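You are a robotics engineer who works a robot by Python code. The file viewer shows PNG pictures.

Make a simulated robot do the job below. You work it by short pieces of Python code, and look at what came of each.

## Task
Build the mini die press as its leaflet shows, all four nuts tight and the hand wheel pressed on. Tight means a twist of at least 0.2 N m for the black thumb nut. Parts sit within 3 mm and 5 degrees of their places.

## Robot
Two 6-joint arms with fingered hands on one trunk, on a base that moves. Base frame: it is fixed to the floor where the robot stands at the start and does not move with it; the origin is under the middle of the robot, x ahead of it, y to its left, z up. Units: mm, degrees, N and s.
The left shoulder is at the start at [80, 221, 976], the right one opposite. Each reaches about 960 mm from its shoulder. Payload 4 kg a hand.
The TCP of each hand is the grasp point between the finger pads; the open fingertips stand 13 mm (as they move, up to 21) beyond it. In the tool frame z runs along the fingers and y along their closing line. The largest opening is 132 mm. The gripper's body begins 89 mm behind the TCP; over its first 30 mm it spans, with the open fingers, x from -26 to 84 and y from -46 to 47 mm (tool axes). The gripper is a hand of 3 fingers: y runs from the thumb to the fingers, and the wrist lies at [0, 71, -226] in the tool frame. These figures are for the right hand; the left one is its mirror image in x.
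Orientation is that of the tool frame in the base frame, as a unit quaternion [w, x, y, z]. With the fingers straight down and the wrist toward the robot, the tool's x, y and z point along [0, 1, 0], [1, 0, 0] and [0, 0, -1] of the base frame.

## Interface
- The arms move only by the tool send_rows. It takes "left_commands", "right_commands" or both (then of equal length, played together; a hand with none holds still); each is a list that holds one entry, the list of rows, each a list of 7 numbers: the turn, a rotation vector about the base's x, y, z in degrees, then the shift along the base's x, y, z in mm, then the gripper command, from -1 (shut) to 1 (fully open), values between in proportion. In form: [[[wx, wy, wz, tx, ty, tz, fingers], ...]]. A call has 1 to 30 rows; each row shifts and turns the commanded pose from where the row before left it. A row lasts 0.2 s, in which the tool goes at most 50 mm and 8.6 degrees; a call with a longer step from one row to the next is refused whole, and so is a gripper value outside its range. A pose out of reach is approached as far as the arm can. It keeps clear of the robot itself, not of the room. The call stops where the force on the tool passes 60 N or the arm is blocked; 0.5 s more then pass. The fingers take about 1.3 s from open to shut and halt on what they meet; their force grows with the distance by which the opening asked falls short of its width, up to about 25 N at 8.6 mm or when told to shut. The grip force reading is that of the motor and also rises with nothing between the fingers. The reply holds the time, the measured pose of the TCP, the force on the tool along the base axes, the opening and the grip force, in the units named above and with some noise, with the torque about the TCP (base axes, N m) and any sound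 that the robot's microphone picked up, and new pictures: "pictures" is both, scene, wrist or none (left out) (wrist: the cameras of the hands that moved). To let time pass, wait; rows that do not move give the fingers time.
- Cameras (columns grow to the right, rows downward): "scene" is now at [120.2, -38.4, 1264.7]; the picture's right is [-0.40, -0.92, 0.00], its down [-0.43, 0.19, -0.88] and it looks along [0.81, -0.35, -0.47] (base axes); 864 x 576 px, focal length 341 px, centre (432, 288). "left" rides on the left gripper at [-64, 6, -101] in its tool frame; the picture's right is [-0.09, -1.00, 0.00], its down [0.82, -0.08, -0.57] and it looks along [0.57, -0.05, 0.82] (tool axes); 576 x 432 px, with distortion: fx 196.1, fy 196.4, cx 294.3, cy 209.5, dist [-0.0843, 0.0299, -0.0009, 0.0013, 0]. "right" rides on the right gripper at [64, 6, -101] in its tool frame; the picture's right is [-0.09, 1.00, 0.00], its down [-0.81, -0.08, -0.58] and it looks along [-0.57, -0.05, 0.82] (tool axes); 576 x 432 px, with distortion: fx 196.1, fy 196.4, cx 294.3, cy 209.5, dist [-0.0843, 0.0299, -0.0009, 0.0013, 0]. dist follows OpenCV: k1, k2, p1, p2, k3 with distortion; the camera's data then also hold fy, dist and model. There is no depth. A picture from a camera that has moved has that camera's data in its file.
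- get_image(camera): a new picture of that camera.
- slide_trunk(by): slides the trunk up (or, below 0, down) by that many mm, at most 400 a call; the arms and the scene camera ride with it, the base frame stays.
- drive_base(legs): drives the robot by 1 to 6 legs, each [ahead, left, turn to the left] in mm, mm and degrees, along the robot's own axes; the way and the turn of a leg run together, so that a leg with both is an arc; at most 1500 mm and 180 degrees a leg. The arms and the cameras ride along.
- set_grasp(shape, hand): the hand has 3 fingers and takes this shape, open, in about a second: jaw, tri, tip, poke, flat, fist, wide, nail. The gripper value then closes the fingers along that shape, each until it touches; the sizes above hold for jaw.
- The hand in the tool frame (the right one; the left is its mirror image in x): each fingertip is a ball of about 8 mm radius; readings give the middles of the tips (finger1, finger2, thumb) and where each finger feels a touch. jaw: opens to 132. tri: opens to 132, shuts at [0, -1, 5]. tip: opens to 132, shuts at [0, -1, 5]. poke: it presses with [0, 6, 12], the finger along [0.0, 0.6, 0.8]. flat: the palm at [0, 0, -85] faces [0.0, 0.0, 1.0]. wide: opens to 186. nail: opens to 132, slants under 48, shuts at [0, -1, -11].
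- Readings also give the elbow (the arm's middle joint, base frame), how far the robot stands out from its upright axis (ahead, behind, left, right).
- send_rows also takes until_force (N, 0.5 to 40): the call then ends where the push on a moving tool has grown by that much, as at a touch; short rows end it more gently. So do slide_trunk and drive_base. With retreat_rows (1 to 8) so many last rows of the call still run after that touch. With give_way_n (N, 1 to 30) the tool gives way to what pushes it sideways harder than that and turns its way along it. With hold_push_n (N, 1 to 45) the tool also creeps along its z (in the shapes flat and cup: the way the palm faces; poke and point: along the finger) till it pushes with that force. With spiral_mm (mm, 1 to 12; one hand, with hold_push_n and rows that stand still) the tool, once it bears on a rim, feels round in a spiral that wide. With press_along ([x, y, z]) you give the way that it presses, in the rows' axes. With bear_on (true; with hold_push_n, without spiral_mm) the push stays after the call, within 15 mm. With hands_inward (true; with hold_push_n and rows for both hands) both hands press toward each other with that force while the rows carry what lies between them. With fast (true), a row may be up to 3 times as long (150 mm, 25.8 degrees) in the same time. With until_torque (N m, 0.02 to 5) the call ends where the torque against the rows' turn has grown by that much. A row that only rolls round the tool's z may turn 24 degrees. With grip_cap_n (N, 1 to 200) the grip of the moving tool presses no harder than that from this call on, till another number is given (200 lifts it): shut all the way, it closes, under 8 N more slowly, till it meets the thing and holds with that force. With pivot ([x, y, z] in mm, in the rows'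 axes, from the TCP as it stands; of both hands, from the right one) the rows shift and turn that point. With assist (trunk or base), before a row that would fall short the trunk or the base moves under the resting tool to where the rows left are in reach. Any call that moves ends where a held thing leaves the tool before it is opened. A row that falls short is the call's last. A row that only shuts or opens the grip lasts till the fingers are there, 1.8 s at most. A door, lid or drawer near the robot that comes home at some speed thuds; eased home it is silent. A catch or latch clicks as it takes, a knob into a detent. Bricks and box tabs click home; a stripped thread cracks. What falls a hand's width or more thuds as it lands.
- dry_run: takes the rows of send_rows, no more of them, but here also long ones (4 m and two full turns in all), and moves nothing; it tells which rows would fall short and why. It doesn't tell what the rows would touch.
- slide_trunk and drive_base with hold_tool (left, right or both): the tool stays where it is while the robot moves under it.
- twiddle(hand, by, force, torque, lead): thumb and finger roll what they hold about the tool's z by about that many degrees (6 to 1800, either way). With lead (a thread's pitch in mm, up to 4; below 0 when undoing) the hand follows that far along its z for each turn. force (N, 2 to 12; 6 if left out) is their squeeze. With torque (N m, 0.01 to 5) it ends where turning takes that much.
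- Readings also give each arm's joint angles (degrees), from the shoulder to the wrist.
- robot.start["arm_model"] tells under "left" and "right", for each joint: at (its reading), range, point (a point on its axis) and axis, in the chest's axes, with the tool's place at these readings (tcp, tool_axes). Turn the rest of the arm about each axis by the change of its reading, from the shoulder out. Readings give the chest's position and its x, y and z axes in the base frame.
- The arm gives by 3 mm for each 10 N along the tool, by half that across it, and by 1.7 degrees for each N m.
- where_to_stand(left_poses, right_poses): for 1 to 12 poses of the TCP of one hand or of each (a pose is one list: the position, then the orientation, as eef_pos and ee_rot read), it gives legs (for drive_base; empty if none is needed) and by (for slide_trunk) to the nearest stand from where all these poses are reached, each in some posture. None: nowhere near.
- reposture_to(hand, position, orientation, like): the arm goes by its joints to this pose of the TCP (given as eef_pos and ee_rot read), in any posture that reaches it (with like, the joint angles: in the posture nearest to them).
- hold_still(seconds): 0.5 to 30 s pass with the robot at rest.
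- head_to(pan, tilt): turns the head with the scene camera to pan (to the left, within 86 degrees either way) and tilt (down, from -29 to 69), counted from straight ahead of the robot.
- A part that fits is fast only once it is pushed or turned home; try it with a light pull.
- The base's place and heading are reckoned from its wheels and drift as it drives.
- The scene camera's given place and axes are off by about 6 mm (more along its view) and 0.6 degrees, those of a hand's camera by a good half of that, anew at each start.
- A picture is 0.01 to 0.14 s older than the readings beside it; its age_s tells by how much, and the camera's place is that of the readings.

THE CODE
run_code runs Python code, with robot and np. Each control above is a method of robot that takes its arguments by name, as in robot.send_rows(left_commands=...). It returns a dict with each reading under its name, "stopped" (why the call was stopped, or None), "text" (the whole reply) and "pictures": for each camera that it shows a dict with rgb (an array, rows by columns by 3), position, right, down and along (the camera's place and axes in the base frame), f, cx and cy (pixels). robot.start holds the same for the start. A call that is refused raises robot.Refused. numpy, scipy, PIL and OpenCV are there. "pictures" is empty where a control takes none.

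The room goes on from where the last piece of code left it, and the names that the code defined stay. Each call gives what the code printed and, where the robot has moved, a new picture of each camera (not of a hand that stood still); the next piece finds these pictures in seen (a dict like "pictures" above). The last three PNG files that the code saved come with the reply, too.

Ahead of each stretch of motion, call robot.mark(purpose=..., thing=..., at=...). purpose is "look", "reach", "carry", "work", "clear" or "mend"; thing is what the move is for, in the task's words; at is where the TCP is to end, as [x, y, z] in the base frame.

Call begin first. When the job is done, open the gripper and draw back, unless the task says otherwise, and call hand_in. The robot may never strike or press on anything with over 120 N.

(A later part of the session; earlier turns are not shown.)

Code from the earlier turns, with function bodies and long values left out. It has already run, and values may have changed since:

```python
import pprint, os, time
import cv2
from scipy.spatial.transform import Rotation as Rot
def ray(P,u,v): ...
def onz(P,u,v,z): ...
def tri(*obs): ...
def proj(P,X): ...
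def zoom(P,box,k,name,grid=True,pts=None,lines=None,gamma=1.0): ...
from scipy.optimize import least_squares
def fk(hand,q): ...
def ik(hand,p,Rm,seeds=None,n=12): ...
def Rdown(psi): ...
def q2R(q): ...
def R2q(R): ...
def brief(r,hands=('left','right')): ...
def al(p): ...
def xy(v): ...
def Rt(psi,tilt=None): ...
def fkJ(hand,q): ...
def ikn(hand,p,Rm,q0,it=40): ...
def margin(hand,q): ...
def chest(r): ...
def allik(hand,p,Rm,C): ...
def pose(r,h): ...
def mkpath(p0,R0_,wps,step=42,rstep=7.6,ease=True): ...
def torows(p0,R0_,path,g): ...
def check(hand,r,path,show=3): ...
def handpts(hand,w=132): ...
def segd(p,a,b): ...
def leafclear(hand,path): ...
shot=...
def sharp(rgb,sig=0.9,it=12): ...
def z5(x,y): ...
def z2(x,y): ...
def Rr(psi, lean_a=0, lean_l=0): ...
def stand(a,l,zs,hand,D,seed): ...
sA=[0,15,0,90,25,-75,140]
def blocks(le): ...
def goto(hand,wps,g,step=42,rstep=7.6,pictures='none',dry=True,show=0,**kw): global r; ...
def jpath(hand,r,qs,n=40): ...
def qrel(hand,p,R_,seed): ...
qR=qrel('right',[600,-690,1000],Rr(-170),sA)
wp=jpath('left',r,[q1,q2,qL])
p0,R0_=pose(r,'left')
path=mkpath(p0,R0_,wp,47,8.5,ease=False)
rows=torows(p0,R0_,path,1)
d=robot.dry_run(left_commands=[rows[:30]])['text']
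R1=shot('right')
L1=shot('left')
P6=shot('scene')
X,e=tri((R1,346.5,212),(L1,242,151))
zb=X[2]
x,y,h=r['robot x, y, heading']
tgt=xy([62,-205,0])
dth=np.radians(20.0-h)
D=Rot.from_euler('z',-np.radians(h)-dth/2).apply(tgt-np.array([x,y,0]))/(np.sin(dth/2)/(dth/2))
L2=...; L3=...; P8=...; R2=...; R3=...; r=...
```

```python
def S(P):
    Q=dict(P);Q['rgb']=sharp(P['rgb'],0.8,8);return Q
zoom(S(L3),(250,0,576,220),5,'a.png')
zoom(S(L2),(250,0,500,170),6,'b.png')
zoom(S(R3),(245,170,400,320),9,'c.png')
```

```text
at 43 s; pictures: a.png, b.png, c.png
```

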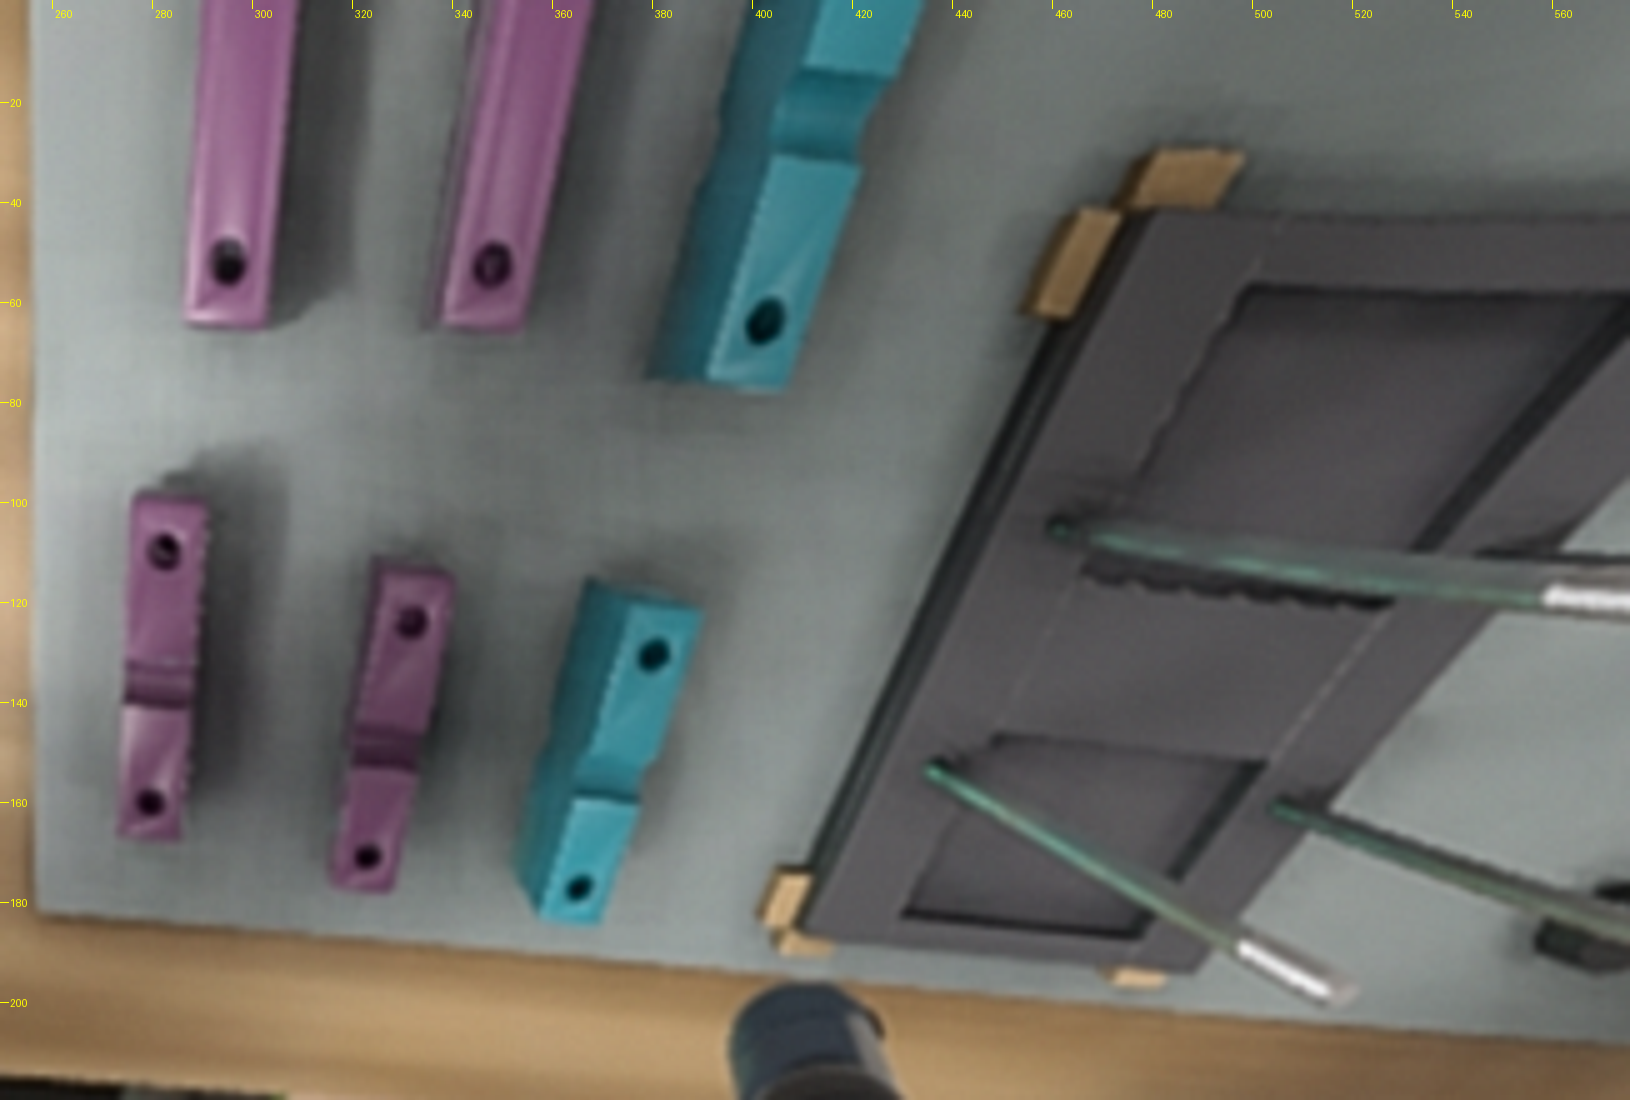

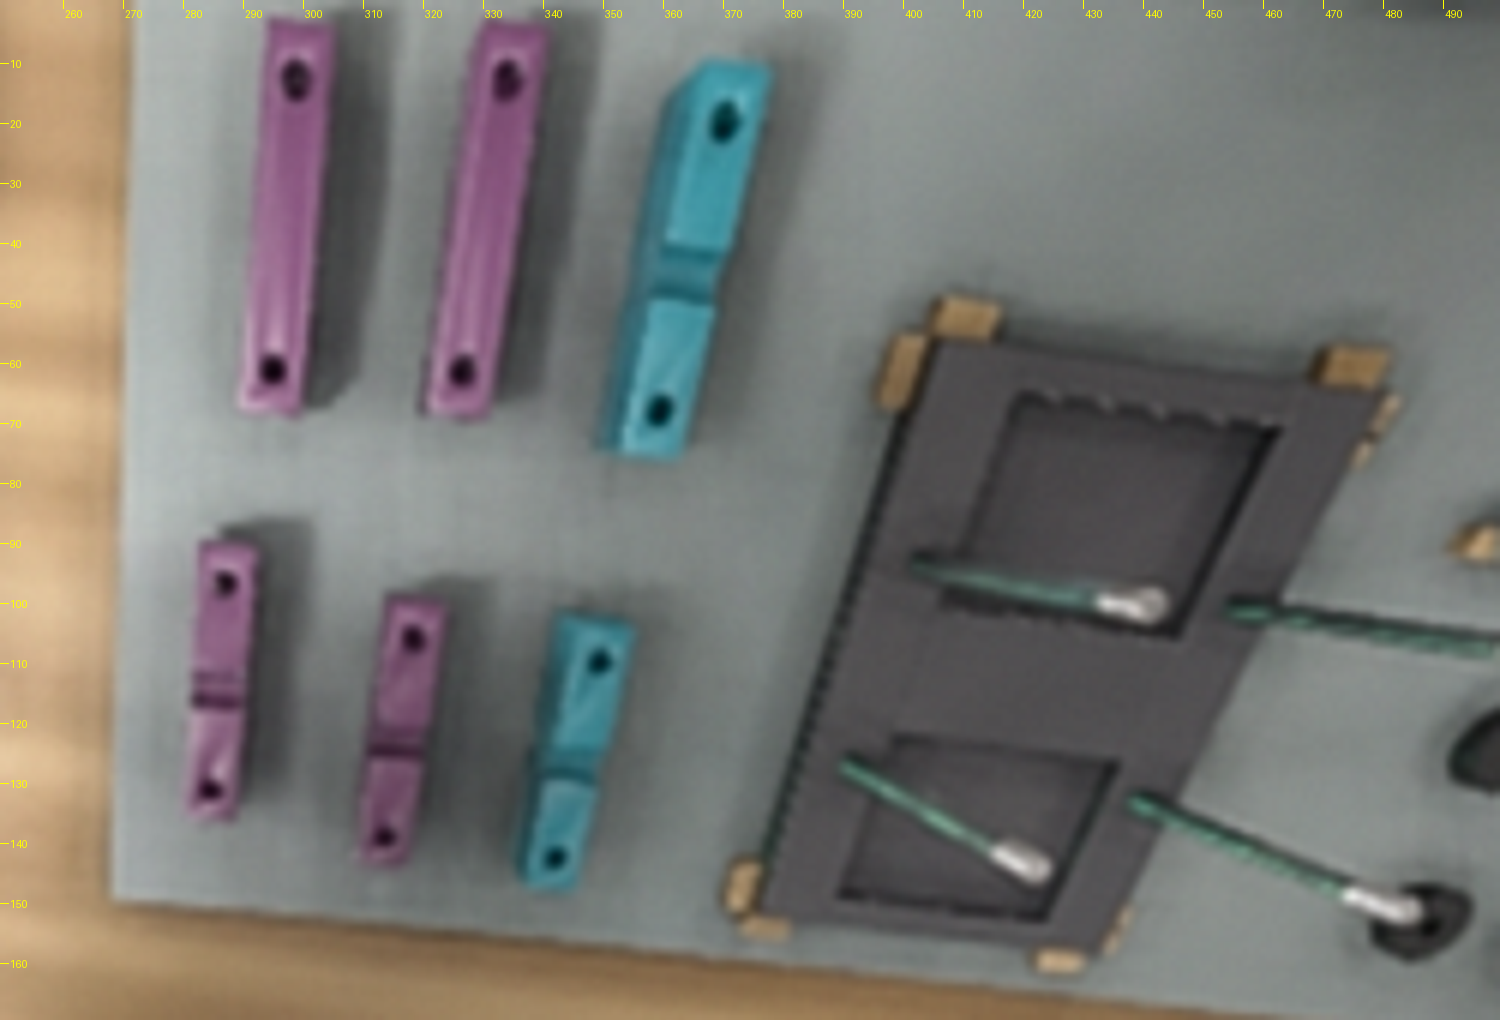

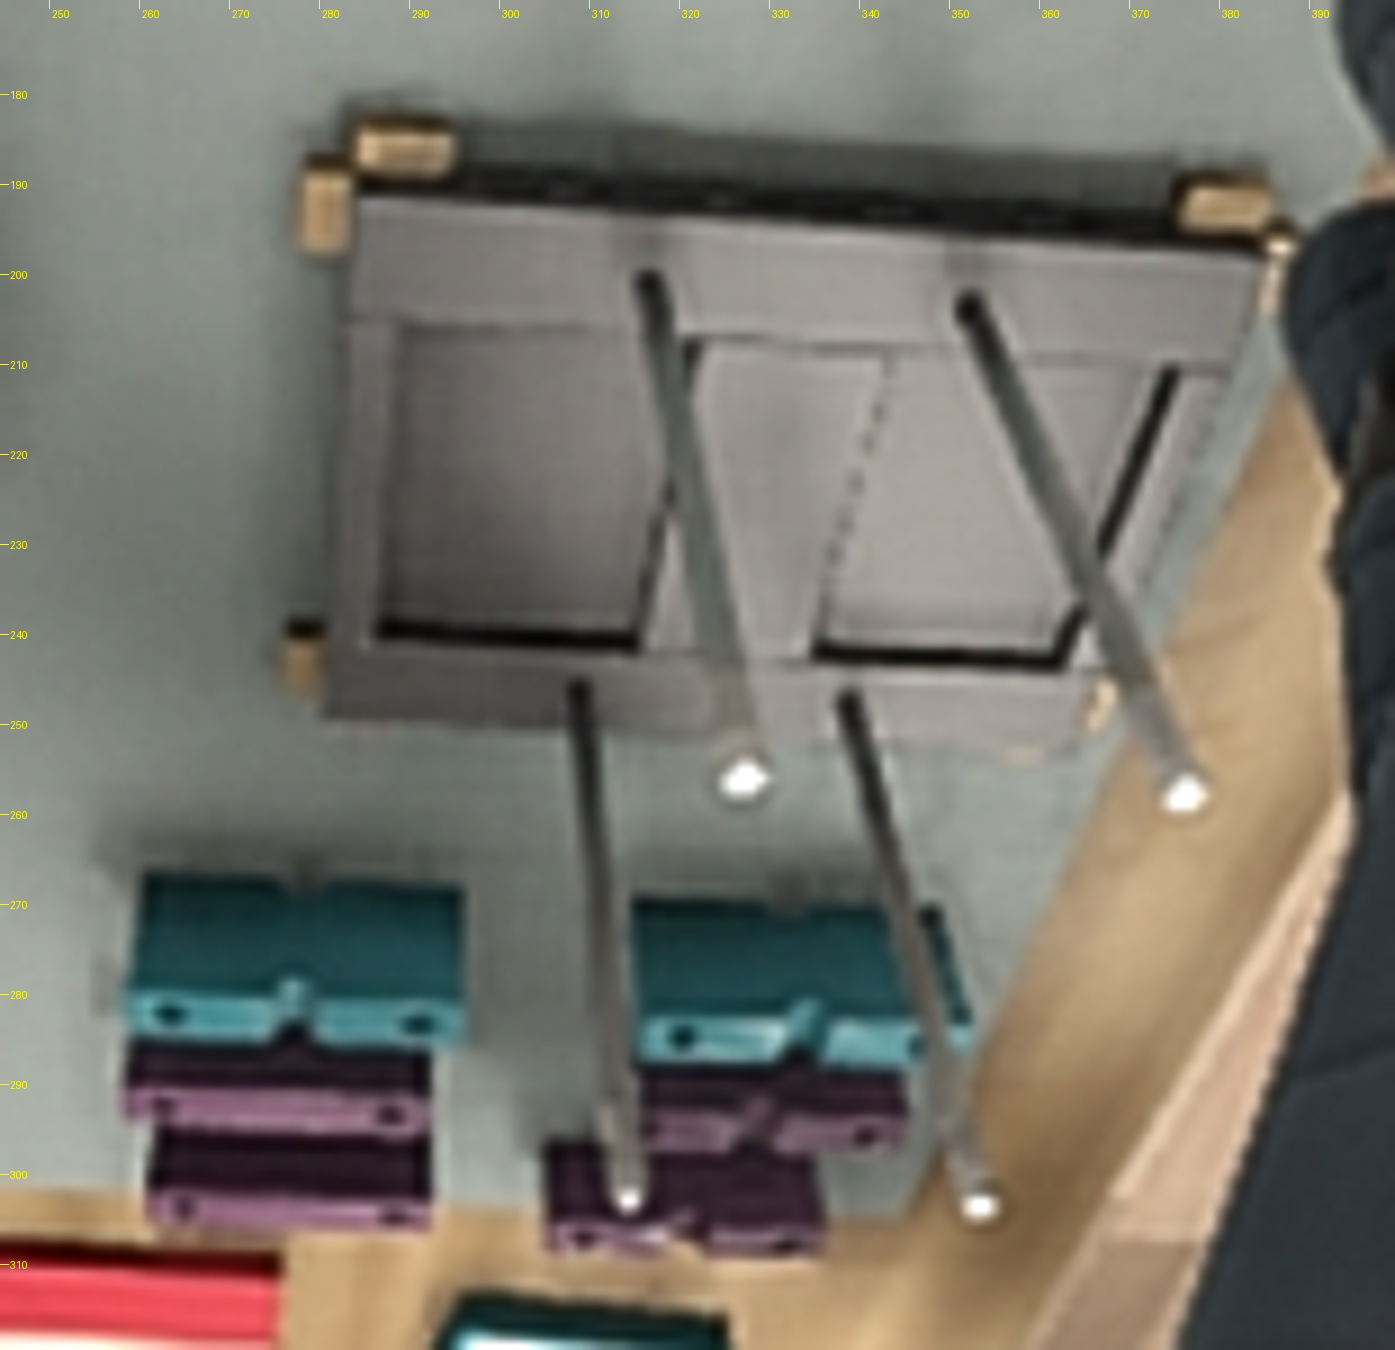

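```python
zoom(S(R3),(70,0,480,240),4,'a.png')
zoom(S(R2),(130,20,440,270),5,'b.png')
zoom(P8,(290,235,510,455),7,'c.png')
```

```text
at 43 s; pictures: a.png, b.png, c.png
```

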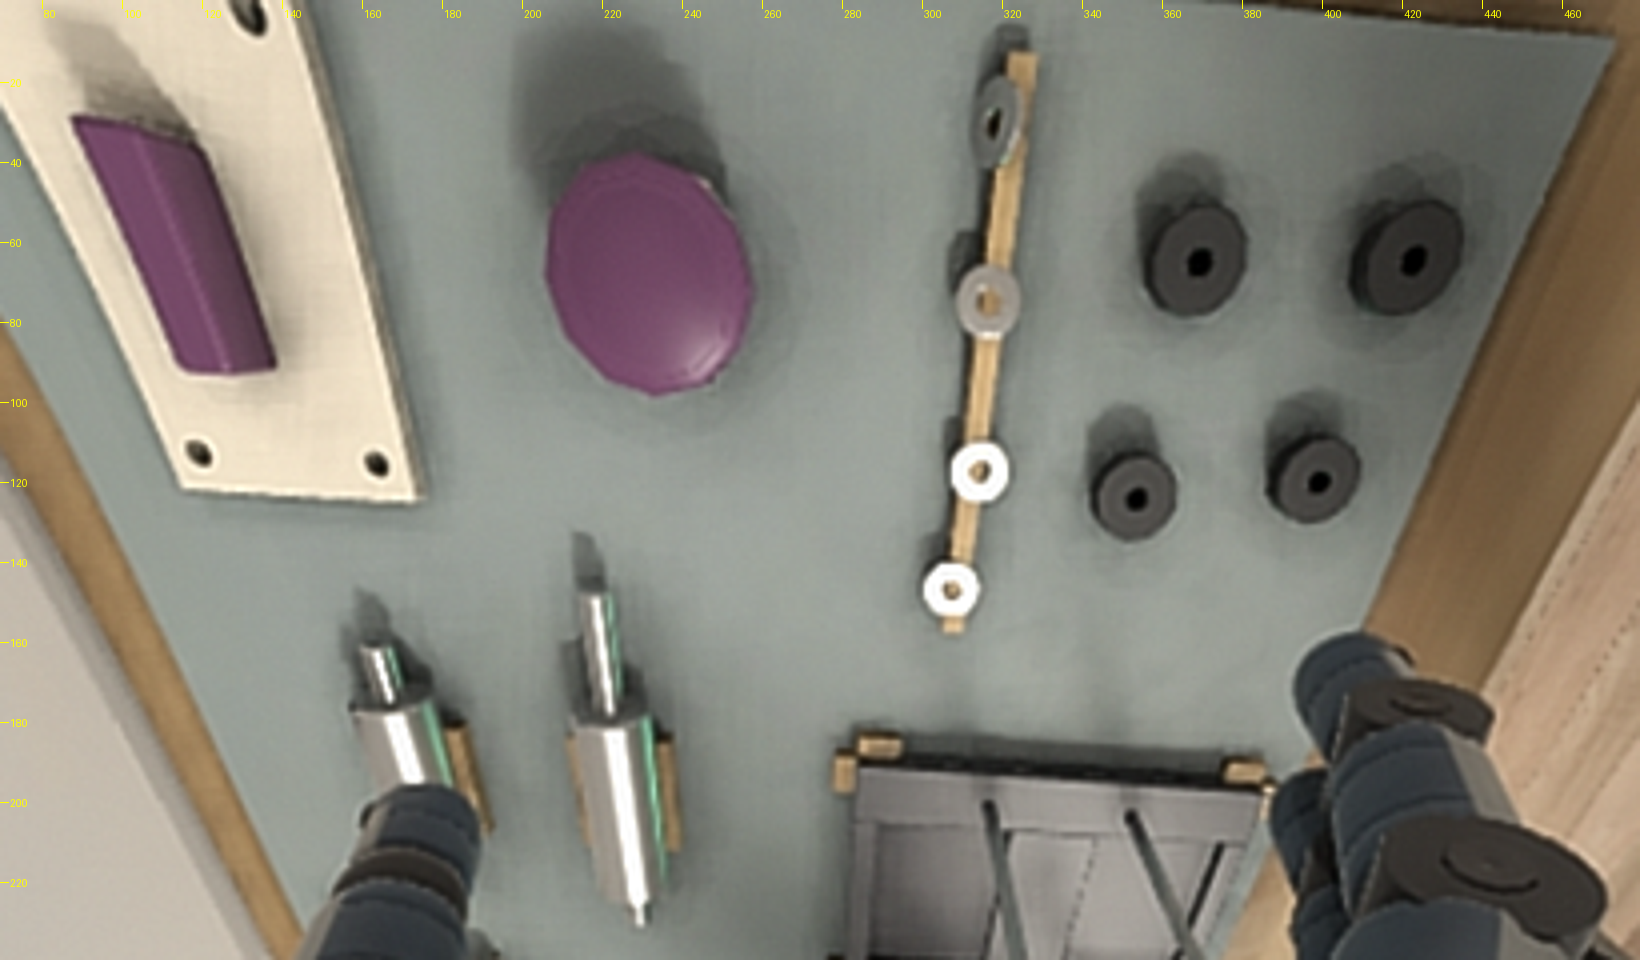

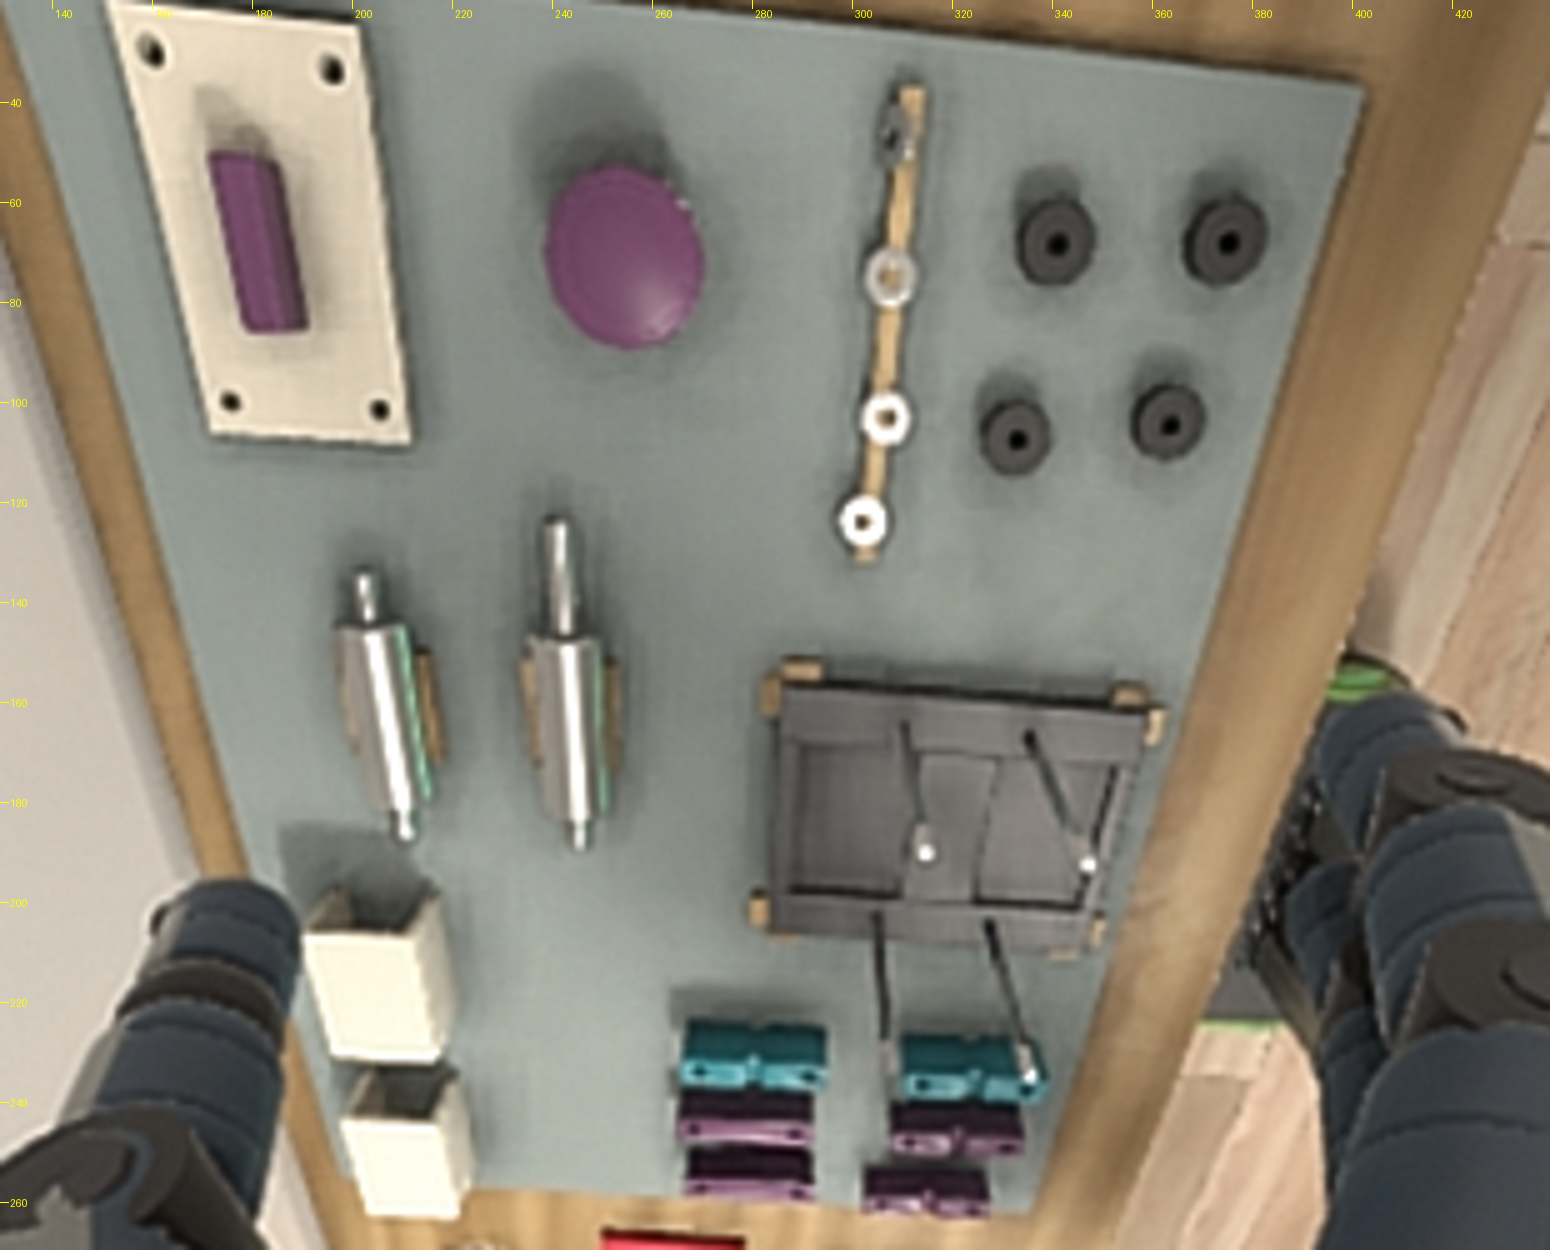

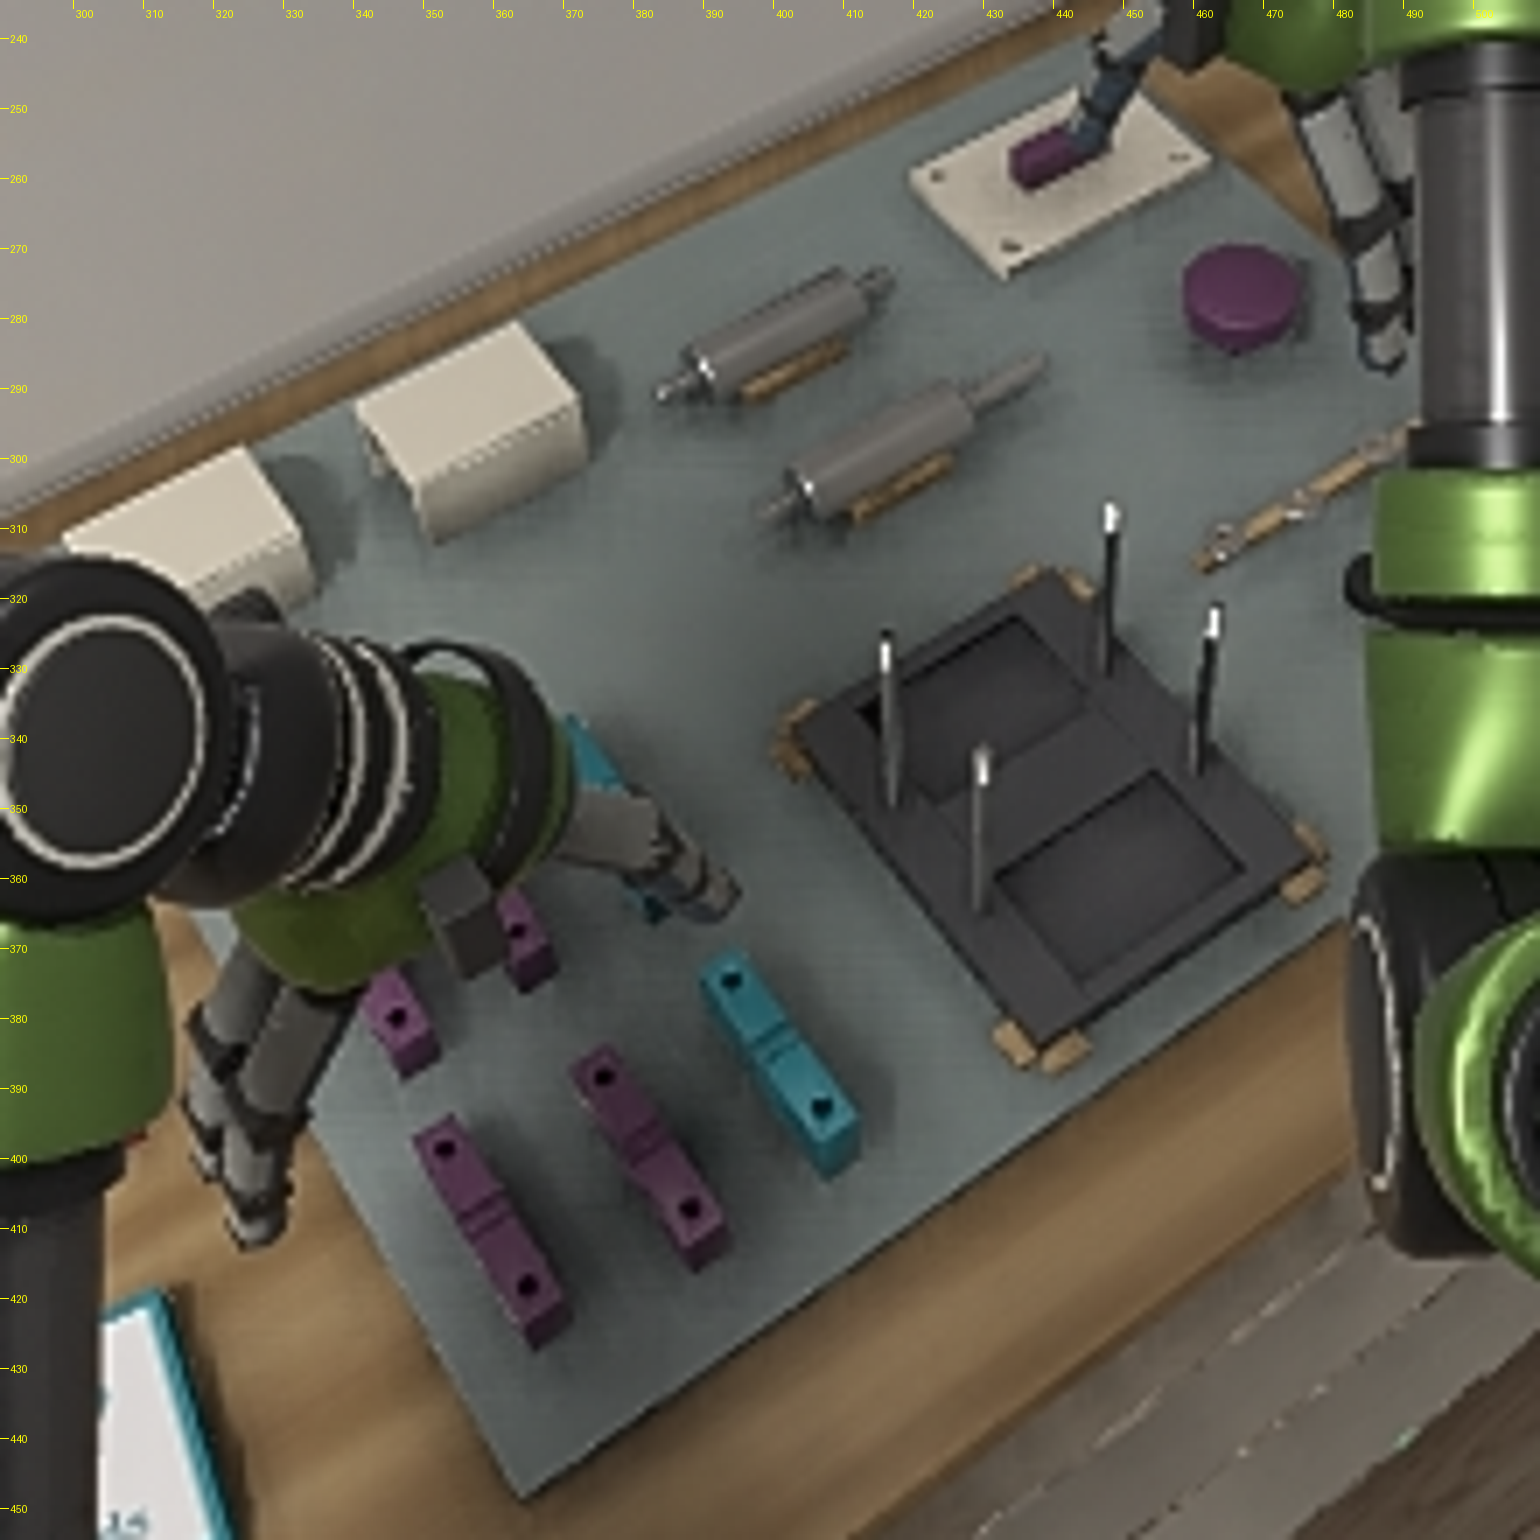

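```python
PIC={};OBS=[]
def addpic(n,P,cam): PIC[n]=(P,cam)
def ob(pic,box0,k,D,sig=0.4):
    for n,(x,y) in D.items(): OBS.append((pic,n,box0[0]+x/k-0.5,box0[1]+y/k-0.5,sig))
for n,P,c_ in(('L2',L2,'left'),('L3',L3,'left'),('R2',R2,'right'),('R3',R3,'right'),('P8',P8,'scene')):addpic(n,P,c_)
ob('L3',(250,0),5,dict(p1B=(164,551),p1F=(150,803),p2B=(411,621),p2F=(367,856),t1B=(654,654),t1F=(579,888),p3F=(228,263),p4F=(492,265),t2F=(765,321)),0.25)
ob('L3',(250,0),5,dict(matLF=(36,912),baseBL=(1156,214),baseFL=(806,932),baseFR=(1196,972),pkFoL=(903,917),pkFoR=(1141,939),pkFiL=(995,733),pkFiR=(1270,762),pkBoL=(1244,285),ftBL=(1062,527),ftFL=(936,769),ftFR=(1285,808),topFL=(1342,990)),0.6)
ob('L2',(250,0),6,dict(p1B=(226,583),p1F=(210,789),p2B=(413,639),p2F=(384,836),t1B=(600,661),t1F=(555,857),p3F=(273,370),p3B=(296,79),p4F=(462,371),p4B=(507,80),t2F=(659,409),t2B=(724,121)),0.25)
ob('L2',(250,0),6,dict(matLF=(112,897),baseBL=(938,340),baseFL=(762,914),baseFR=(1102,953),baseBR=(1384,392),pkFoL=(837,897),pkFoR=(1046,921),pkFiL=(891,734),pkFiR=(1121,762),pkBoL=(1017,393),pkBoR=(1283,427),pkBiR=(1180,641),ftBL=(920,563),ftFL=(848,764),ftFR=(1138,801),ftBR=(1236,607),topFL=(1037,866),topBL=(1152,604)),0.6)
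ob('R3',(245,170),9,dict(t2B=(170,1014),t2F=(419,1024),t1B=(682,1037),p4F=(390,1114),p2F=(866,1136)),0.35)
ob('R3',(245,170),9,dict(baseBR=(355,196),baseBL=(322,716),baseFR=(1266,256),pkBoL=(374,642),pkBiL=(640,653),pkFiL=(810,660),pkFoL=(1062,673),pkFoR=(1184,367),pkFiR=(893,352),pkBoR=(400,325),ftBR=(648,281),ftFR=(967,303),ftBL=(579,689),ftFL=(848,700),topBR=(744,778),topFR=(1184,795),topBL=(627,1198),topFL=(980,1206),matLF=(905,1212)),0.6)
ob('R3',(70,0),4,dict(n1=(1137,498),n2=(1200,262),n3=(1319,482),n4=(1413,260),w1=(951,589),w2=(980,471),w3=(989,301),w4=(995,122),plBL=(200,453),plFL=(376,464),matRF=(1614,39)),0.35)
ob('R2',(130,20),5,dict(n1=(1017,439),n2=(1058,244),n3=(1170,424),n4=(1228,242),w1=(862,522),w2=(885,417),w3=(891,277),w4=(896,130),plBL=(231,402),plFL=(380,410),plBR=(152,51),plFR=(332,70),matRF=(1364,89)),0.35)
ob('R2',(130,20),5,dict(topBR=(925,852),topFR=(1087,863),topFL=(1030,1075),ftBR=(904,724),ftFR=(1029,738),ftBL=(877,915),ftFL=(989,923),baseBR=(783,686),baseFR=(1148,716),baseBL=(768,932),t2B=(700,1072),t2F=(806,1077),t1B=(923,1084),matLF=(1032,1213),tb2FR=(417,934),tb2BR=(302,931),tb2FL=(437,1061),tb2BL=(333,1058),tb1FR=(442,1119),tb1BR=(343,1116),tb1FL=(457,1219),tb1BL=(366,1215)),0.6)
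ob('P8',(290,235),7,dict(p1B=(445,1149),p1F=(527,1285),p2B=(604,1076),p2F=(691,1209),t1B=(731,980),t1F=(821,1107),p3F=(397,1017),p4F=(518,930),plBL=(937,176),plFL=(1011,247),plFR=(1179,157)),0.25)
ob('P8',(290,235),7,dict(matLF=(523,1497),topBL=(886,638),topFL=(982,748),topBR=(1110,502),topFR=(1216,608),ftBL=(893,803),ftFL=(981,908),ftBR=(1108,675),ftFR=(1198,772),baseFL=(1043,1042),baseFR=(1316,851),baseBL=(792,727),baseBR=(1052,566),pkFiL=(995,876),pkFiR=(1154,768),pkFoR=(1247,871),pkFoL=(1082,983),pkBoL=(855,710),pkBoR=(1016,613),tb2FR=(578,397),tb2BR=(517,320),tb2FL=(415,485),tb2BL=(355,402),tb1BR=(243,446),tb1BL=(62,537),tb1FR=(298,528)),0.6)
PAR=dict(ca=505,cl=-540,yaw=0,zb=840,hl=80,hw=58,pi=17,po=68,pw=37,ra=28,rl=48,zr=950,zp=852,zt=862,zm=828,zpl=832,zn=842)
for b,(a_,l_) in dict(p1=(480,-293),p2=(470,-347),t1=(470,-398),p3=(590,-303),p4=(592,-352),t2=(588,-402),pl=(767,-745)).items(): PAR[b+'a']=a_;PAR[b+'l']=l_;PAR[b+'y']=0
FREE={};CAL={c_:np.zeros(6) for c_ in('left','right','scene')};PERT={}
def rz(y,a_,l_): c,s_=np.cos(np.radians(y)),np.sin(np.radians(y));return np.array([c*a_-s_*l_,s_*a_+c*l_])
SG=dict(F=-1,B=1,L=1,R=-1)
def press(a_,l_,z,p=None):
    p=p or PAR;return np.r_[np.array([p['ca'],p['cl']])+rz(p['yaw'],a_,l_),z]
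def model(n,p):
    if n[:4]=='base':return press(SG[n[4]]*p['hl'],SG[n[5]]*p['hw'],p['zb'],p)
    if n[:2]=='pk':return press(SG[n[2]]*p['p'+n[3]],SG[n[4]]*p['pw'],p['zb'],p)
    if n[:2]=='ft':return press(SG[n[2]]*p['ra'],SG[n[3]]*p['rl'],p['zb'],p)
    if n[:3]=='top':return press(SG[n[3]]*p['ra'],SG[n[4]]*p['rl'],p['zr'],p)
    if n[:2] in('p1','p2','p3','p4','t1','t2') and len(n)==3:
        b=n[:2];return np.r_[np.array([p[b+'a'],p[b+'l']])+rz(p[b+'y'],SG[n[2]]*p['ra'],0),p['zp' if b[0]=='p' else 'zt']]
    if n[:2]=='pl' and len(n)==4:return np.r_[np.array([p['pla'],p['pll']])+rz(p['ply'],SG[n[2]]*p['ra'],SG[n[3]]*p['rl']),p['zpl']]
    if n[:3]=='mat':return np.array([p[n+'_a'],p[n+'_l'],p['zm']])
    if n in('n1','n2','n3','n4'):return np.array([p[n+'_a'],p[n+'_l'],p['zn']])
    return np.array([p[n+'_a'],p[n+'_l'],p[n+'_z']])
def corr(P,c):
    M=np.stack([P['right'],P['down'],P['along']],1);U,_,Vt=np.linalg.svd(M);M=U@Vt
    Q=dict(P);Q['position']=np.array(P['position'])+M@c[:3];M=M@cv2.Rodrigues(np.radians(np.array(c[3:],float)))[0]
    Q['right'],Q['down'],Q['along']=M.T;return Q
def CP(n): P,c_=PIC[n];return corr(P,CAL[c_]+PERT.get(n,0))
def ba(verbose=True):
    for pic,n,u,v,sg in OBS:
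        try: model(n,PAR)
        except KeyError:
            o=[(PIC[q][0],uu,vv) for q,m,uu,vv,_ in OBS if m==n]
            X=al(tri(*o)[0]) if len(o)>1 else al(onz(*o[0],840))
            PAR[n+'_a'],PAR[n+'_l']=X[:2]
            if not(n[:3]=='mat' or n in('n1','n2','n3','n4')):PAR[n+'_z']=X[2]
    ks=list(PAR);cams=list(CAL);pics=[k for k in PIC if any(o[0]==k for o in OBS)]
    x0=np.r_[[PAR[k] for k in ks],np.concatenate([CAL[c_] for c_ in cams]),np.concatenate([PERT.get(k,np.zeros(6)) for k in pics])]
    byp={k:[o for o in OBS if o[0]==k] for k in pics};names=sorted({o[1] for o in OBS})
    uv={k:np.array([o[2:4] for o in byp[k]]) for k in pics};sg={k:np.array([o[4] for o in byp[k]])[:,None] for k in pics}
    n0=len(ks);n1=n0+18
    def res(x):
        p=dict(zip(ks,x[:n0]));cal=dict(zip(cams,x[n0:n1].reshape(3,6)));pe=x[n1:].reshape(-1,6);out=[]
        X={n:xy(model(n,p)) for n in names}
        for k,e in zip(pics,pe):
            P,c_=PIC[k];out.append(((proj(corr(P,cal[c_]+e),[X[o[1]] for o in byp[k]])-uv[k])/sg[k]).ravel())
        for c_ in cams: out.append(cal[c_]/(np.array([3,3,5,.45,.45,.45]) if c_=='scene' else np.array([1.8,1.8,2.8,.28,.28,.28])))
        out.append((pe/np.array([.25,.25,.25,.06,.06,.06])).ravel())
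        out.append((x[:n0]-x0[:n0])/200)
        out.append(np.array([(f(p)-v)/s_ for f,v,s_ in EXTRA]))
        return np.concatenate(out)
    sol=least_squares(res,x0,loss='soft_l1',f_scale=2.0,max_nfev=15);x=sol.x
    PAR.update(zip(ks,map(float,x[:n0])));CAL.update(zip(cams,x[n0:n1].reshape(3,6)));PERT.update(zip(pics,x[n1:].reshape(-1,6)))
    global SD
    sd=np.sqrt(np.diag(np.linalg.inv(sol.jac.T@sol.jac)));SD=dict(zip(ks,sd))
    for k in pics:
        e=proj(CP(k),[xy(model(o[1],PAR)) for o in byp[k]])-uv[k]
        if verbose: print(k,'rms %.2f'%np.sqrt((e**2).mean()),[(o[1],list(map(float,ee.round(1)))) for o,ee in zip(byp[k],e) if np.abs(ee).max()>2.5*o[4]])
    print({c_:[round(float(t),2) for t in CAL[c_]] for c_ in cams})
def showp(*pre): print(' '.join('%s=%.1f(%.1f)'%(k,v,SD.get(k,0)) for k,v in PAR.items() if not pre or k.startswith(pre)))
EXTRA=[]
t0=time.time();ba();showp();print(time.time()-t0)
```

```text
L2 rms 1.76 [('p1B', [-0.5, 0.7]), ('p2B', [-0.8, 0.8]), ('t1B', [-1.8, 1.3]), ('t1F', [-1.4, 0.7]), ('p3F', [0.3, -1.0]), ('p3B', [-0.1, -1.2]), ('matLF', [4.2, -8.3]), ('baseBL', [3.9, -0.7]), ('baseFR', [-1.6, -0.1]), ('baseBR', [1.8, -1.9]), ('topFL', [-3.0, 3.5]), ('topBL', [-2.7, 4.4])]
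L3 rms 3.54 [('p1B', [-0.4, 1.5]), ('p1F', [0.5, -1.3]), ('p2B', [-2.0, 1.6]), ('p2F', [-1.1, -0.7]), ('t1B', [-3.5, 2.4]), ('t1F', [-2.8, 0.4]), ('p4F', [-0.6, 1.4]), ('t2F', [-0.3, 1.5]), ('matLF', [6.9, -12.7]), ('baseBL', [8.5, -3.0]), ('baseFL', [1.7, 0.4]), ('pkFoL', [0.3, -2.3]), ('pkFoR', [1.8, -1.6]), ('pkFiL', [1.6, -0.9]), ('pkFiR', [3.2, -0.8]), ('pkBoL', [3.7, 1.3]), ('ftFR', [2.0, -1.1]), ('topFL', [-10.8, 6.9])]
R2 rms 5.19 [('n1', [-3.3, -3.1]), ('n2', [-2.4, -1.6]), ('n3', [-3.9, -1.6]), ('n4', [-3.1, -0.4]), ('w1', [-2.1, -3.0]), ('w2', [-1.6, -3.1]), ('w3', [-1.1, -3.1]), ('w4', [0.1, -3.3]), ('plBL', [11.6, -0.3]), ('plFL', [11.6, 1.0]), ('plBR', [16.2, 2.4]), ('plFR', [15.8, 3.5]), ('matRF', [-2.0, 0.8]), ('topBR', [7.9, 4.6]), ('topFR', [6.6, 5.3]), ('topFL', [4.6, 2.5]), ('ftBR', [5.6, 3.8]), ('ftFR', [5.4, 3.6]), ('ftBL', [4.3, 1.7]), ('ftFL', [4.0, 2.0]), ('baseBR', [6.8, 4.6]), ('baseFR', [5.3, 6.2]), ('baseBL', [4.8, -0.1]), ('t2B', [3.5, 0.6]), ('t2F', [3.5, 1.2]), ('t1B', [3.0, 2.5]), ('matLF', [-4.5, -0.2]), ('tb2FR', [-4.5, -5.4]), ('tb2BR', [-4.3, -6.2]), ('tb2FL', [-4.4, -5.4]), ('tb2BL', [-4.4, -6.0]), ('tb1FR', [-5.5, -4.9]), ('tb1BR', [-5.2, -5.6]), ('tb1FL', [-6.6, -4.4]), ('tb1BL', [-5.0, -5.8])]
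R3 rms 4.87 [('t2B', [1.3, -1.0]), ('t1B', [0.4, 1.1]), ('p4F', [-0.4, -1.6]), ('p2F', [-1.8, -0.2]), ('baseBR', [7.2, 5.0]), ('baseBL', [3.7, -1.1]), ('baseFR', [2.6, 8.2]), ('pkBoL', [5.4, -0.3]), ('pkBiL', [3.0, 0.7]), ('pkFiL', [1.9, 1.3]), ('pkFoL', [-0.5, 1.8]), ('pkFoR', [0.3, 5.4]), ('pkFiR', [3.9, 4.3]), ('pkBoR', [7.9, 2.4]), ('ftBR', [6.1, 4.1]), ('ftFR', [4.0, 5.0]), ('ftBL', [3.0, 0.4]), ('ftFL', [1.6, 1.3]), ('topBR', [7.7, 3.4]), ('topFR', [4.0, 4.3]), ('topBL', [3.9, -0.7]), ('matLF', [-9.0, -0.8]), ('n1', [-6.8, -3.3]), ('n2', [-5.1, -0.2]), ('n3', [-8.2, -0.4]), ('n4', [-7.4, 2.8]), ('w1', [-5.1, -2.9]), ('w2', [-3.7, -2.6]), ('w3', [-1.3, -3.3]), ('w4', [-0.0, -4.8]), ('plBL', [16.3, -2.6]), ('plFL', [16.8, -0.4]), ('matRF', [-7.3, 8.6])]
P8 rms 1.94 [('p1F', [0.4, 0.7]), ('p2B', [0.1, 0.8]), ('p2F', [0.2, 0.8]), ('t1B', [-0.1, 0.7]), ('t1F', [-0.0, 0.8]), ('p3F', [0.3, -0.8]), ('matLF', [-1.1, -8.3]), ('baseFR', [-1.6, 1.3]), ('baseBR', [-1.5, 0.6]), ('tb2FR', [-1.9, -4.0]), ('tb2BR', [-2.2, -4.4]), ('tb2FL', [-2.5, -4.6]), ('tb2BL', [-2.5, -4.9]), ('tb1BR', [-2.2, -4.6]), ('tb1BL', [-2.8, -5.3]), ('tb1FR', [-1.9, -4.1])]
{'left': [-0.79, 0.62, 0.37, -2.33, -1.98, -1.1], 'right': [-0.01, -0.17, 0.07, -0.83, 1.44, -1.47], 'scene': [0.07, 0.08, -0.08, -0.5, 0.21, -0.25]}
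ca=505.4(2.6) cl=-540.1(2.1) yaw=0.2(0.4) zb=839.5(2.7) hl=79.9(0.6) hw=58.3(0.7) pi=17.1(0.5) po=68.1(0.5) pw=37.1(0.4) ra=28.0(0.2) rl=48.2(0.4) zr=949.9(2.2) zp=852.1(2.8) zt=862.0(2.6) zm=828.2(5.3) zpl=832.2(3.9) zn=842.2(27.5) p1a=480.3(2.5) p1l=-293.0(2.3) p1y=-0.1(0.6) p2a=470.3(2.5) p2l=-347.4(2.2) p2y=0.0(0.8) t1a=470.6(2.5) t1l=-398.4(2.2) t1y=0.0(1.0) p3a=589.9(2.6) p3l=-303.1(2.2) p3y=-0.0(0.6) p4a=592.4(2.5) p4l=-352.1(2.1) p4y=-0.0(0.6) t2a=588.5(2.5) t2l=-402.1(2.1) t2y=0.0(0.7) pla=767.4(3.9) pll=-745.3(2.5) ply=-0.1(0.7) matLF_a=423.2(8.3) matLF_l=-267.5(5.5) n1_a=531.0(9.0) n1_l=-717.2(5.9) n2_a=527.9(7.7) n2_l=-775.9(2.8) n3_a=476.6(13.6) n3_l=-726.6(4.7) n4_a=471.3(12.1) n4_l=-782.2(3.0) w1_a=581.7(6.1) w1_l=-682.4(16.4) w1_z=845.7(58.8) w2_a=578.4(7.4) w2_l=-720.8(11.8) w2_z=859.7(75.5) w3_a=582.3(6.1) w3_l=-761.9(3.3) w3_z=872.2(59.2) w4_a=581.3(5.5) w4_l=-805.6(8.9) w4_z=812.7(55.8) matRF_a=433.2(5.0) matRF_l=-827.8(3.3) tb2FR_a=772.7(11.1) tb2FR_l=-489.8(6.3) tb2FR_z=859.6(18.0) tb2BR_a=825.6(13.3) tb2BR_l=-489.7(6.9) tb2BR_z=861.7(21.8) tb2FL_a=772.5(12.0) tb2FL_l=-413.1(7.2) tb2FL_z=861.6(19.5) tb2BL_a=825.2(14.0) tb2BL_l=-413.0(7.4) tb2BL_z=863.8(22.2) tb1FR_a=780.1(13.1) tb1FR_l=-366.3(6.3) tb1FR_z=858.9(17.3) tb1BR_a=832.7(15.3) tb1BR_l=-366.3(7.1) tb1BR_z=860.2(20.9) tb1FL_a=795.3(61.0) tb1FL_l=-256.5(150.6) tb1FL_z=840.0(119.8) tb1BL_a=833.2(16.6) tb1BL_l=-288.4(8.5) tb1BL_z=862.6(22.9)
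2.265143394470215
at 43 s; pictures: none, as the robot has not moved
```

```python
_ls=least_squares
def least_squares(f,x0,**kw):
    if kw.get('loss')=='soft_l1' and len(x0)>40:
        s1=_ls(f,x0,x_scale='jac',max_nfev=12)
        return _ls(f,s1.x,x_scale='jac',loss='soft_l1',f_scale=2.0,max_nfev=15)
    return _ls(f,x0,**kw)
t0=time.time();ba(False);ba();showp();print(time.time()-t0)
```

```text
{'left': [-0.28, -1.3, -0.94, 0.09, 0.02, -0.3], 'right': [3.06, 0.99, 0.17, -0.24, 0.23, 0.09], 'scene': [0.23, -3.6, 14.69, 0.43, 0.04, -0.12]}
L2 rms 0.29 []
L3 rms 0.35 []
R2 rms 0.23 []
R3 rms 0.23 []
P8 rms 0.31 []
{'left': [-0.27, -1.3, -0.95, 0.09, 0.02, -0.3], 'right': [3.06, 0.99, 0.16, -0.24, 0.23, 0.1], 'scene': [0.23, -3.6, 14.7, 0.43, 0.04, -0.12]}
ca=524.8(1.7) cl=-550.2(1.4) yaw=-0.1(0.2) zb=845.2(1.9) hl=78.1(0.3) hw=61.8(0.3) pi=17.7(0.3) po=69.6(0.3) pw=37.8(0.3) ra=27.8(0.1) rl=48.6(0.2) zr=954.1(1.8) zp=857.0(1.9) zt=864.8(1.9) zm=830.4(2.2) zpl=838.9(2.3) zn=847.7(3.2) p1a=500.1(1.8) p1l=-304.9(1.5) p1y=-0.3(0.4) p2a=490.9(1.7) p2l=-359.1(1.5) p2y=-0.3(0.4) t1a=491.4(1.7) t1l=-411.0(1.5) t1y=-0.6(0.4) p3a=606.3(1.8) p3l=-313.9(1.6) p3y=-0.2(0.5) p4a=610.5(1.7) p4l=-362.5(1.5) p4y=-0.3(0.5) t2a=606.9(1.7) t2l=-412.7(1.5) t2y=-0.0(0.5) pla=786.1(2.1) pll=-755.2(1.8) ply=-0.1(0.3) matLF_a=426.6(1.9) matLF_l=-272.9(1.7) n1_a=523.9(2.1) n1_l=-714.1(1.7) n2_a=521.2(2.1) n2_l=-774.6(1.7) n3_a=469.0(2.3) n3_l=-724.2(1.7) n4_a=464.2(2.4) n4_l=-780.7(1.7) w1_a=576.5(2.0) w1_l=-679.1(2.6) w1_z=840.1(7.5) w2_a=572.5(2.2) w2_l=-717.3(2.2) w2_z=847.1(10.6) w3_a=575.6(2.7) w3_l=-760.6(1.7) w3_z=845.7(19.6) w4_a=575.8(2.2) w4_l=-804.9(2.3) w4_z=804.2(11.1) matRF_a=425.9(2.3) matRF_l=-826.9(1.9) tb2FR_a=764.9(2.5) tb2FR_l=-495.4(2.2) tb2FR_z=874.8(3.2) tb2BR_a=816.7(2.6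) tb2BR_l=-495.1(2.2) tb2BR_z=876.5(3.1) tb2FL_a=765.2(2.4) tb2FL_l=-420.7(2.1) tb2FL_z=876.5(3.0) tb2BL_a=816.7(2.6) tb2BL_l=-420.4(2.2) tb2BL_z=878.4(3.0) tb1FR_a=772.4(2.7) tb1FR_l=-375.1(2.3) tb1FR_z=873.6(3.2) tb1BR_a=823.7(2.7) tb1BR_l=-375.0(2.3) tb1BR_z=874.7(3.0) tb1FL_a=789.9(56.1) tb1FL_l=-253.7(150.7) tb1FL_z=841.0(119.0) tb1BL_a=824.0(2.8) tb1BL_l=-299.2(2.4) tb1BL_z=877.0(3.1)
5.97337794303894
at 43 s; pictures: none, as the robot has not moved
```

```python
OBS[:]=[o for o in OBS if o[1] not in('tb1FL','w4')]
for k in [k for k in PAR if k.startswith(('tb1FL','w4'))]: del PAR[k]
Lp={'blk1up':([500,-305,990],Rr(90)),'blk6':([607,-413,865],Rr(90)),'Ltop':([525,-502,1000],Rr(90)),'Rtop':([525,-599,1000],Rr(90)),'Rbot':([525,-599,872],Rr(90)),'tab1':([788,-337,872],Rr(90,0,-25)),'tabF':([475,-550,885],Rr(90,0,-25))}
Rp={'rol1':([695,-590,848],Rr(180)),'rol2':([775,-590,848],Rr(180)),'rolup':([525,-550,990],Rr(180)),'rolbot':([525,-550,872],Rr(180)),'tab2':([791,-470,872],Rr(180,0)),'tab2l':([791,-470,872],Rr(180,10)),'tabR':([568,-550,885],Rr(180,0,8)),'plate':([786,-755,853],Rr(180)),'w4':([576,-805,842],Rr(180)),'nutFL':([497,-502,985],Rr(-150))}
for zs in(1373,1325):
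    stand(62.8,-208.6,zs,'left',Lp,sA);stand(62.8,-208.6,zs,'right',Rp,sA)
print('wall',[al(onz(CP('P8'),u,v,827)) for u,v in((330,294),(400,257),(560,300),(575,310))],[al(onz(CP('R3'),u,v,827)) for u,v in((60,120),(130,233))],'edge',al(onz(CP('L3'),400,224,827)))
```

```text
--- 62.8 -208.6 1373 left
blk1up  [ -35.   17.  112.   33. -102.  140.] m13 e0 elb [ 263.  -71. 1027.]
blk6    [-37.  34.  63.  32. -73. 125.] m42 e0 elb [ 333. -134. 1084.]
Ltop    [-49.  39.  78.  25. -85. 144.] m28 e0 elb [ 314. -188. 1105.]
Rtop    [-55.  53.  51.  23. -71. 144.] m28 e0 elb [ 328. -250. 1178.]
Rbot    [-55.  56.  23.  30. -49. 131.] m21 e0 elb [ 334. -260. 1197.]
tab1    [-27.  41.  48.  32. -54.  97.] m46 e0 elb [ 388. -112. 1116.]
tabF    [-64.  27.  75.  -1. -56. 145.] m27 e0 elb [ 231. -171. 1056.]
--- 62.8 -208.6 1373 right
rol1    [ 18.  20.  82.  13. -65. 160.] m12 e0 elb [ 300. -482. 1035.]
rol2    [ 16.  34.  61.  12. -56. 161.] m11 e0 elb [ 374. -496. 1084.]
rolup   [ 21.   4. 130.  13. -96. 165.] m7 e0 elb [ 203. -453. 1002.]
rolbot  [ 21.  -5. 118.  14. -76. 160.] m12 e0 elb [ 148. -432.  997.]
tab2    [  4.  33.  66.   3. -59. 175.] m-3 e0 elb [ 377. -446. 1080.]
tab2l   [  8.  34.  64.  15. -60. 173.] m-1 e0 elb [ 380. -462. 1083.]
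tabR    [ 17.   7. 109.   9. -85. 164.] m8 e0 elb [ 219. -453. 1005.]
plate   [ 30.  62.   9.  31. -38. 132.] m7 e2 elb [ 437. -597. 1211.]
w4      [ 46.  23.  78.  29. -73. 132.] m40 e0 elb [ 267. -558. 1042.]
nutFL   [  20.    1.  134.   31. -104.  146.] m11 e0 elb [ 181. -444.  999.]
--- 62.8 -208.6 1325 left
blk1up  [ -35.   22.  115.   34. -108.  144.] m7 e0 elb [285. -86. 991.]
blk6    [-37.  35.  70.  31. -80. 129.] m35 e0 elb [ 336. -136. 1039.]
Ltop    [-49.  42.  81.  25. -90. 147.] m25 e0 elb [ 324. -198. 1072.]
Rtop    [-55.  55.  55.  22. -77. 146.] m26 e0 elb [ 332. -256. 1142.]
Rbot    [-55.  52.  39.  26. -60. 138.] m34 e0 elb [ 327. -248. 1126.]
tab1    [-27.  41.  57.  29. -62. 102.] m53 e0 elb [ 386. -111. 1066.]
tabF    [-64.  28.  81.  -1. -63. 145.] m27 e0 elb [ 234. -177. 1013.]
--- 62.8 -208.6 1325 right
rol1    [ 18.  22.  88.  12. -72. 162.] m10 e0 elb [ 307. -484.  991.]
rol2    [ 16.  34.  68.  11. -64. 163.] m9 e0 elb [ 375. -496. 1037.]
rolup   [  21.   10.  134.   14. -105.  167.] m5 e0 elb [ 237. -466.  963.]
rolbot  [ 21.  -2. 124.  13. -84. 162.] m10 e0 elb [ 165. -438.  949.]
tab2    [  4.  34.  73.   3. -67. 176.] m-4 e0 elb [ 382. -446. 1036.]
tab2l   [  8.  35.  71.  14. -67. 175.] m-3 e0 elb [ 384. -463. 1039.]
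tabR    [ 17.  10. 114.   9. -93. 166.] m6 e0 elb [ 237. -459.  962.]
plate   [ 30.  52.  37.  23. -55. 143.] m29 e0 elb [ 419. -587. 1124.]
w4      [ 46.  24.  84.  28. -79. 136.] m36 e0 elb [ 271. -563.  998.]
nutFL   [  20.    7.  137.   32. -112.  151.] m3 e0 elb [ 217. -457.  957.]
wall [array([ 871.2, -403. ,  827. ]), array([ 880., -658.,  827.]), array([ 447.9, -941.6,  827. ]), array([ 397.9, -947.5,  827. ])] [array([ 904.8, -688.9,  827. ]), array([ 896.9, -489.1,  827. ])] edge [ 366.8 -513.6  827. ]
at 43 s; pictures: none, as the robot has not moved
```

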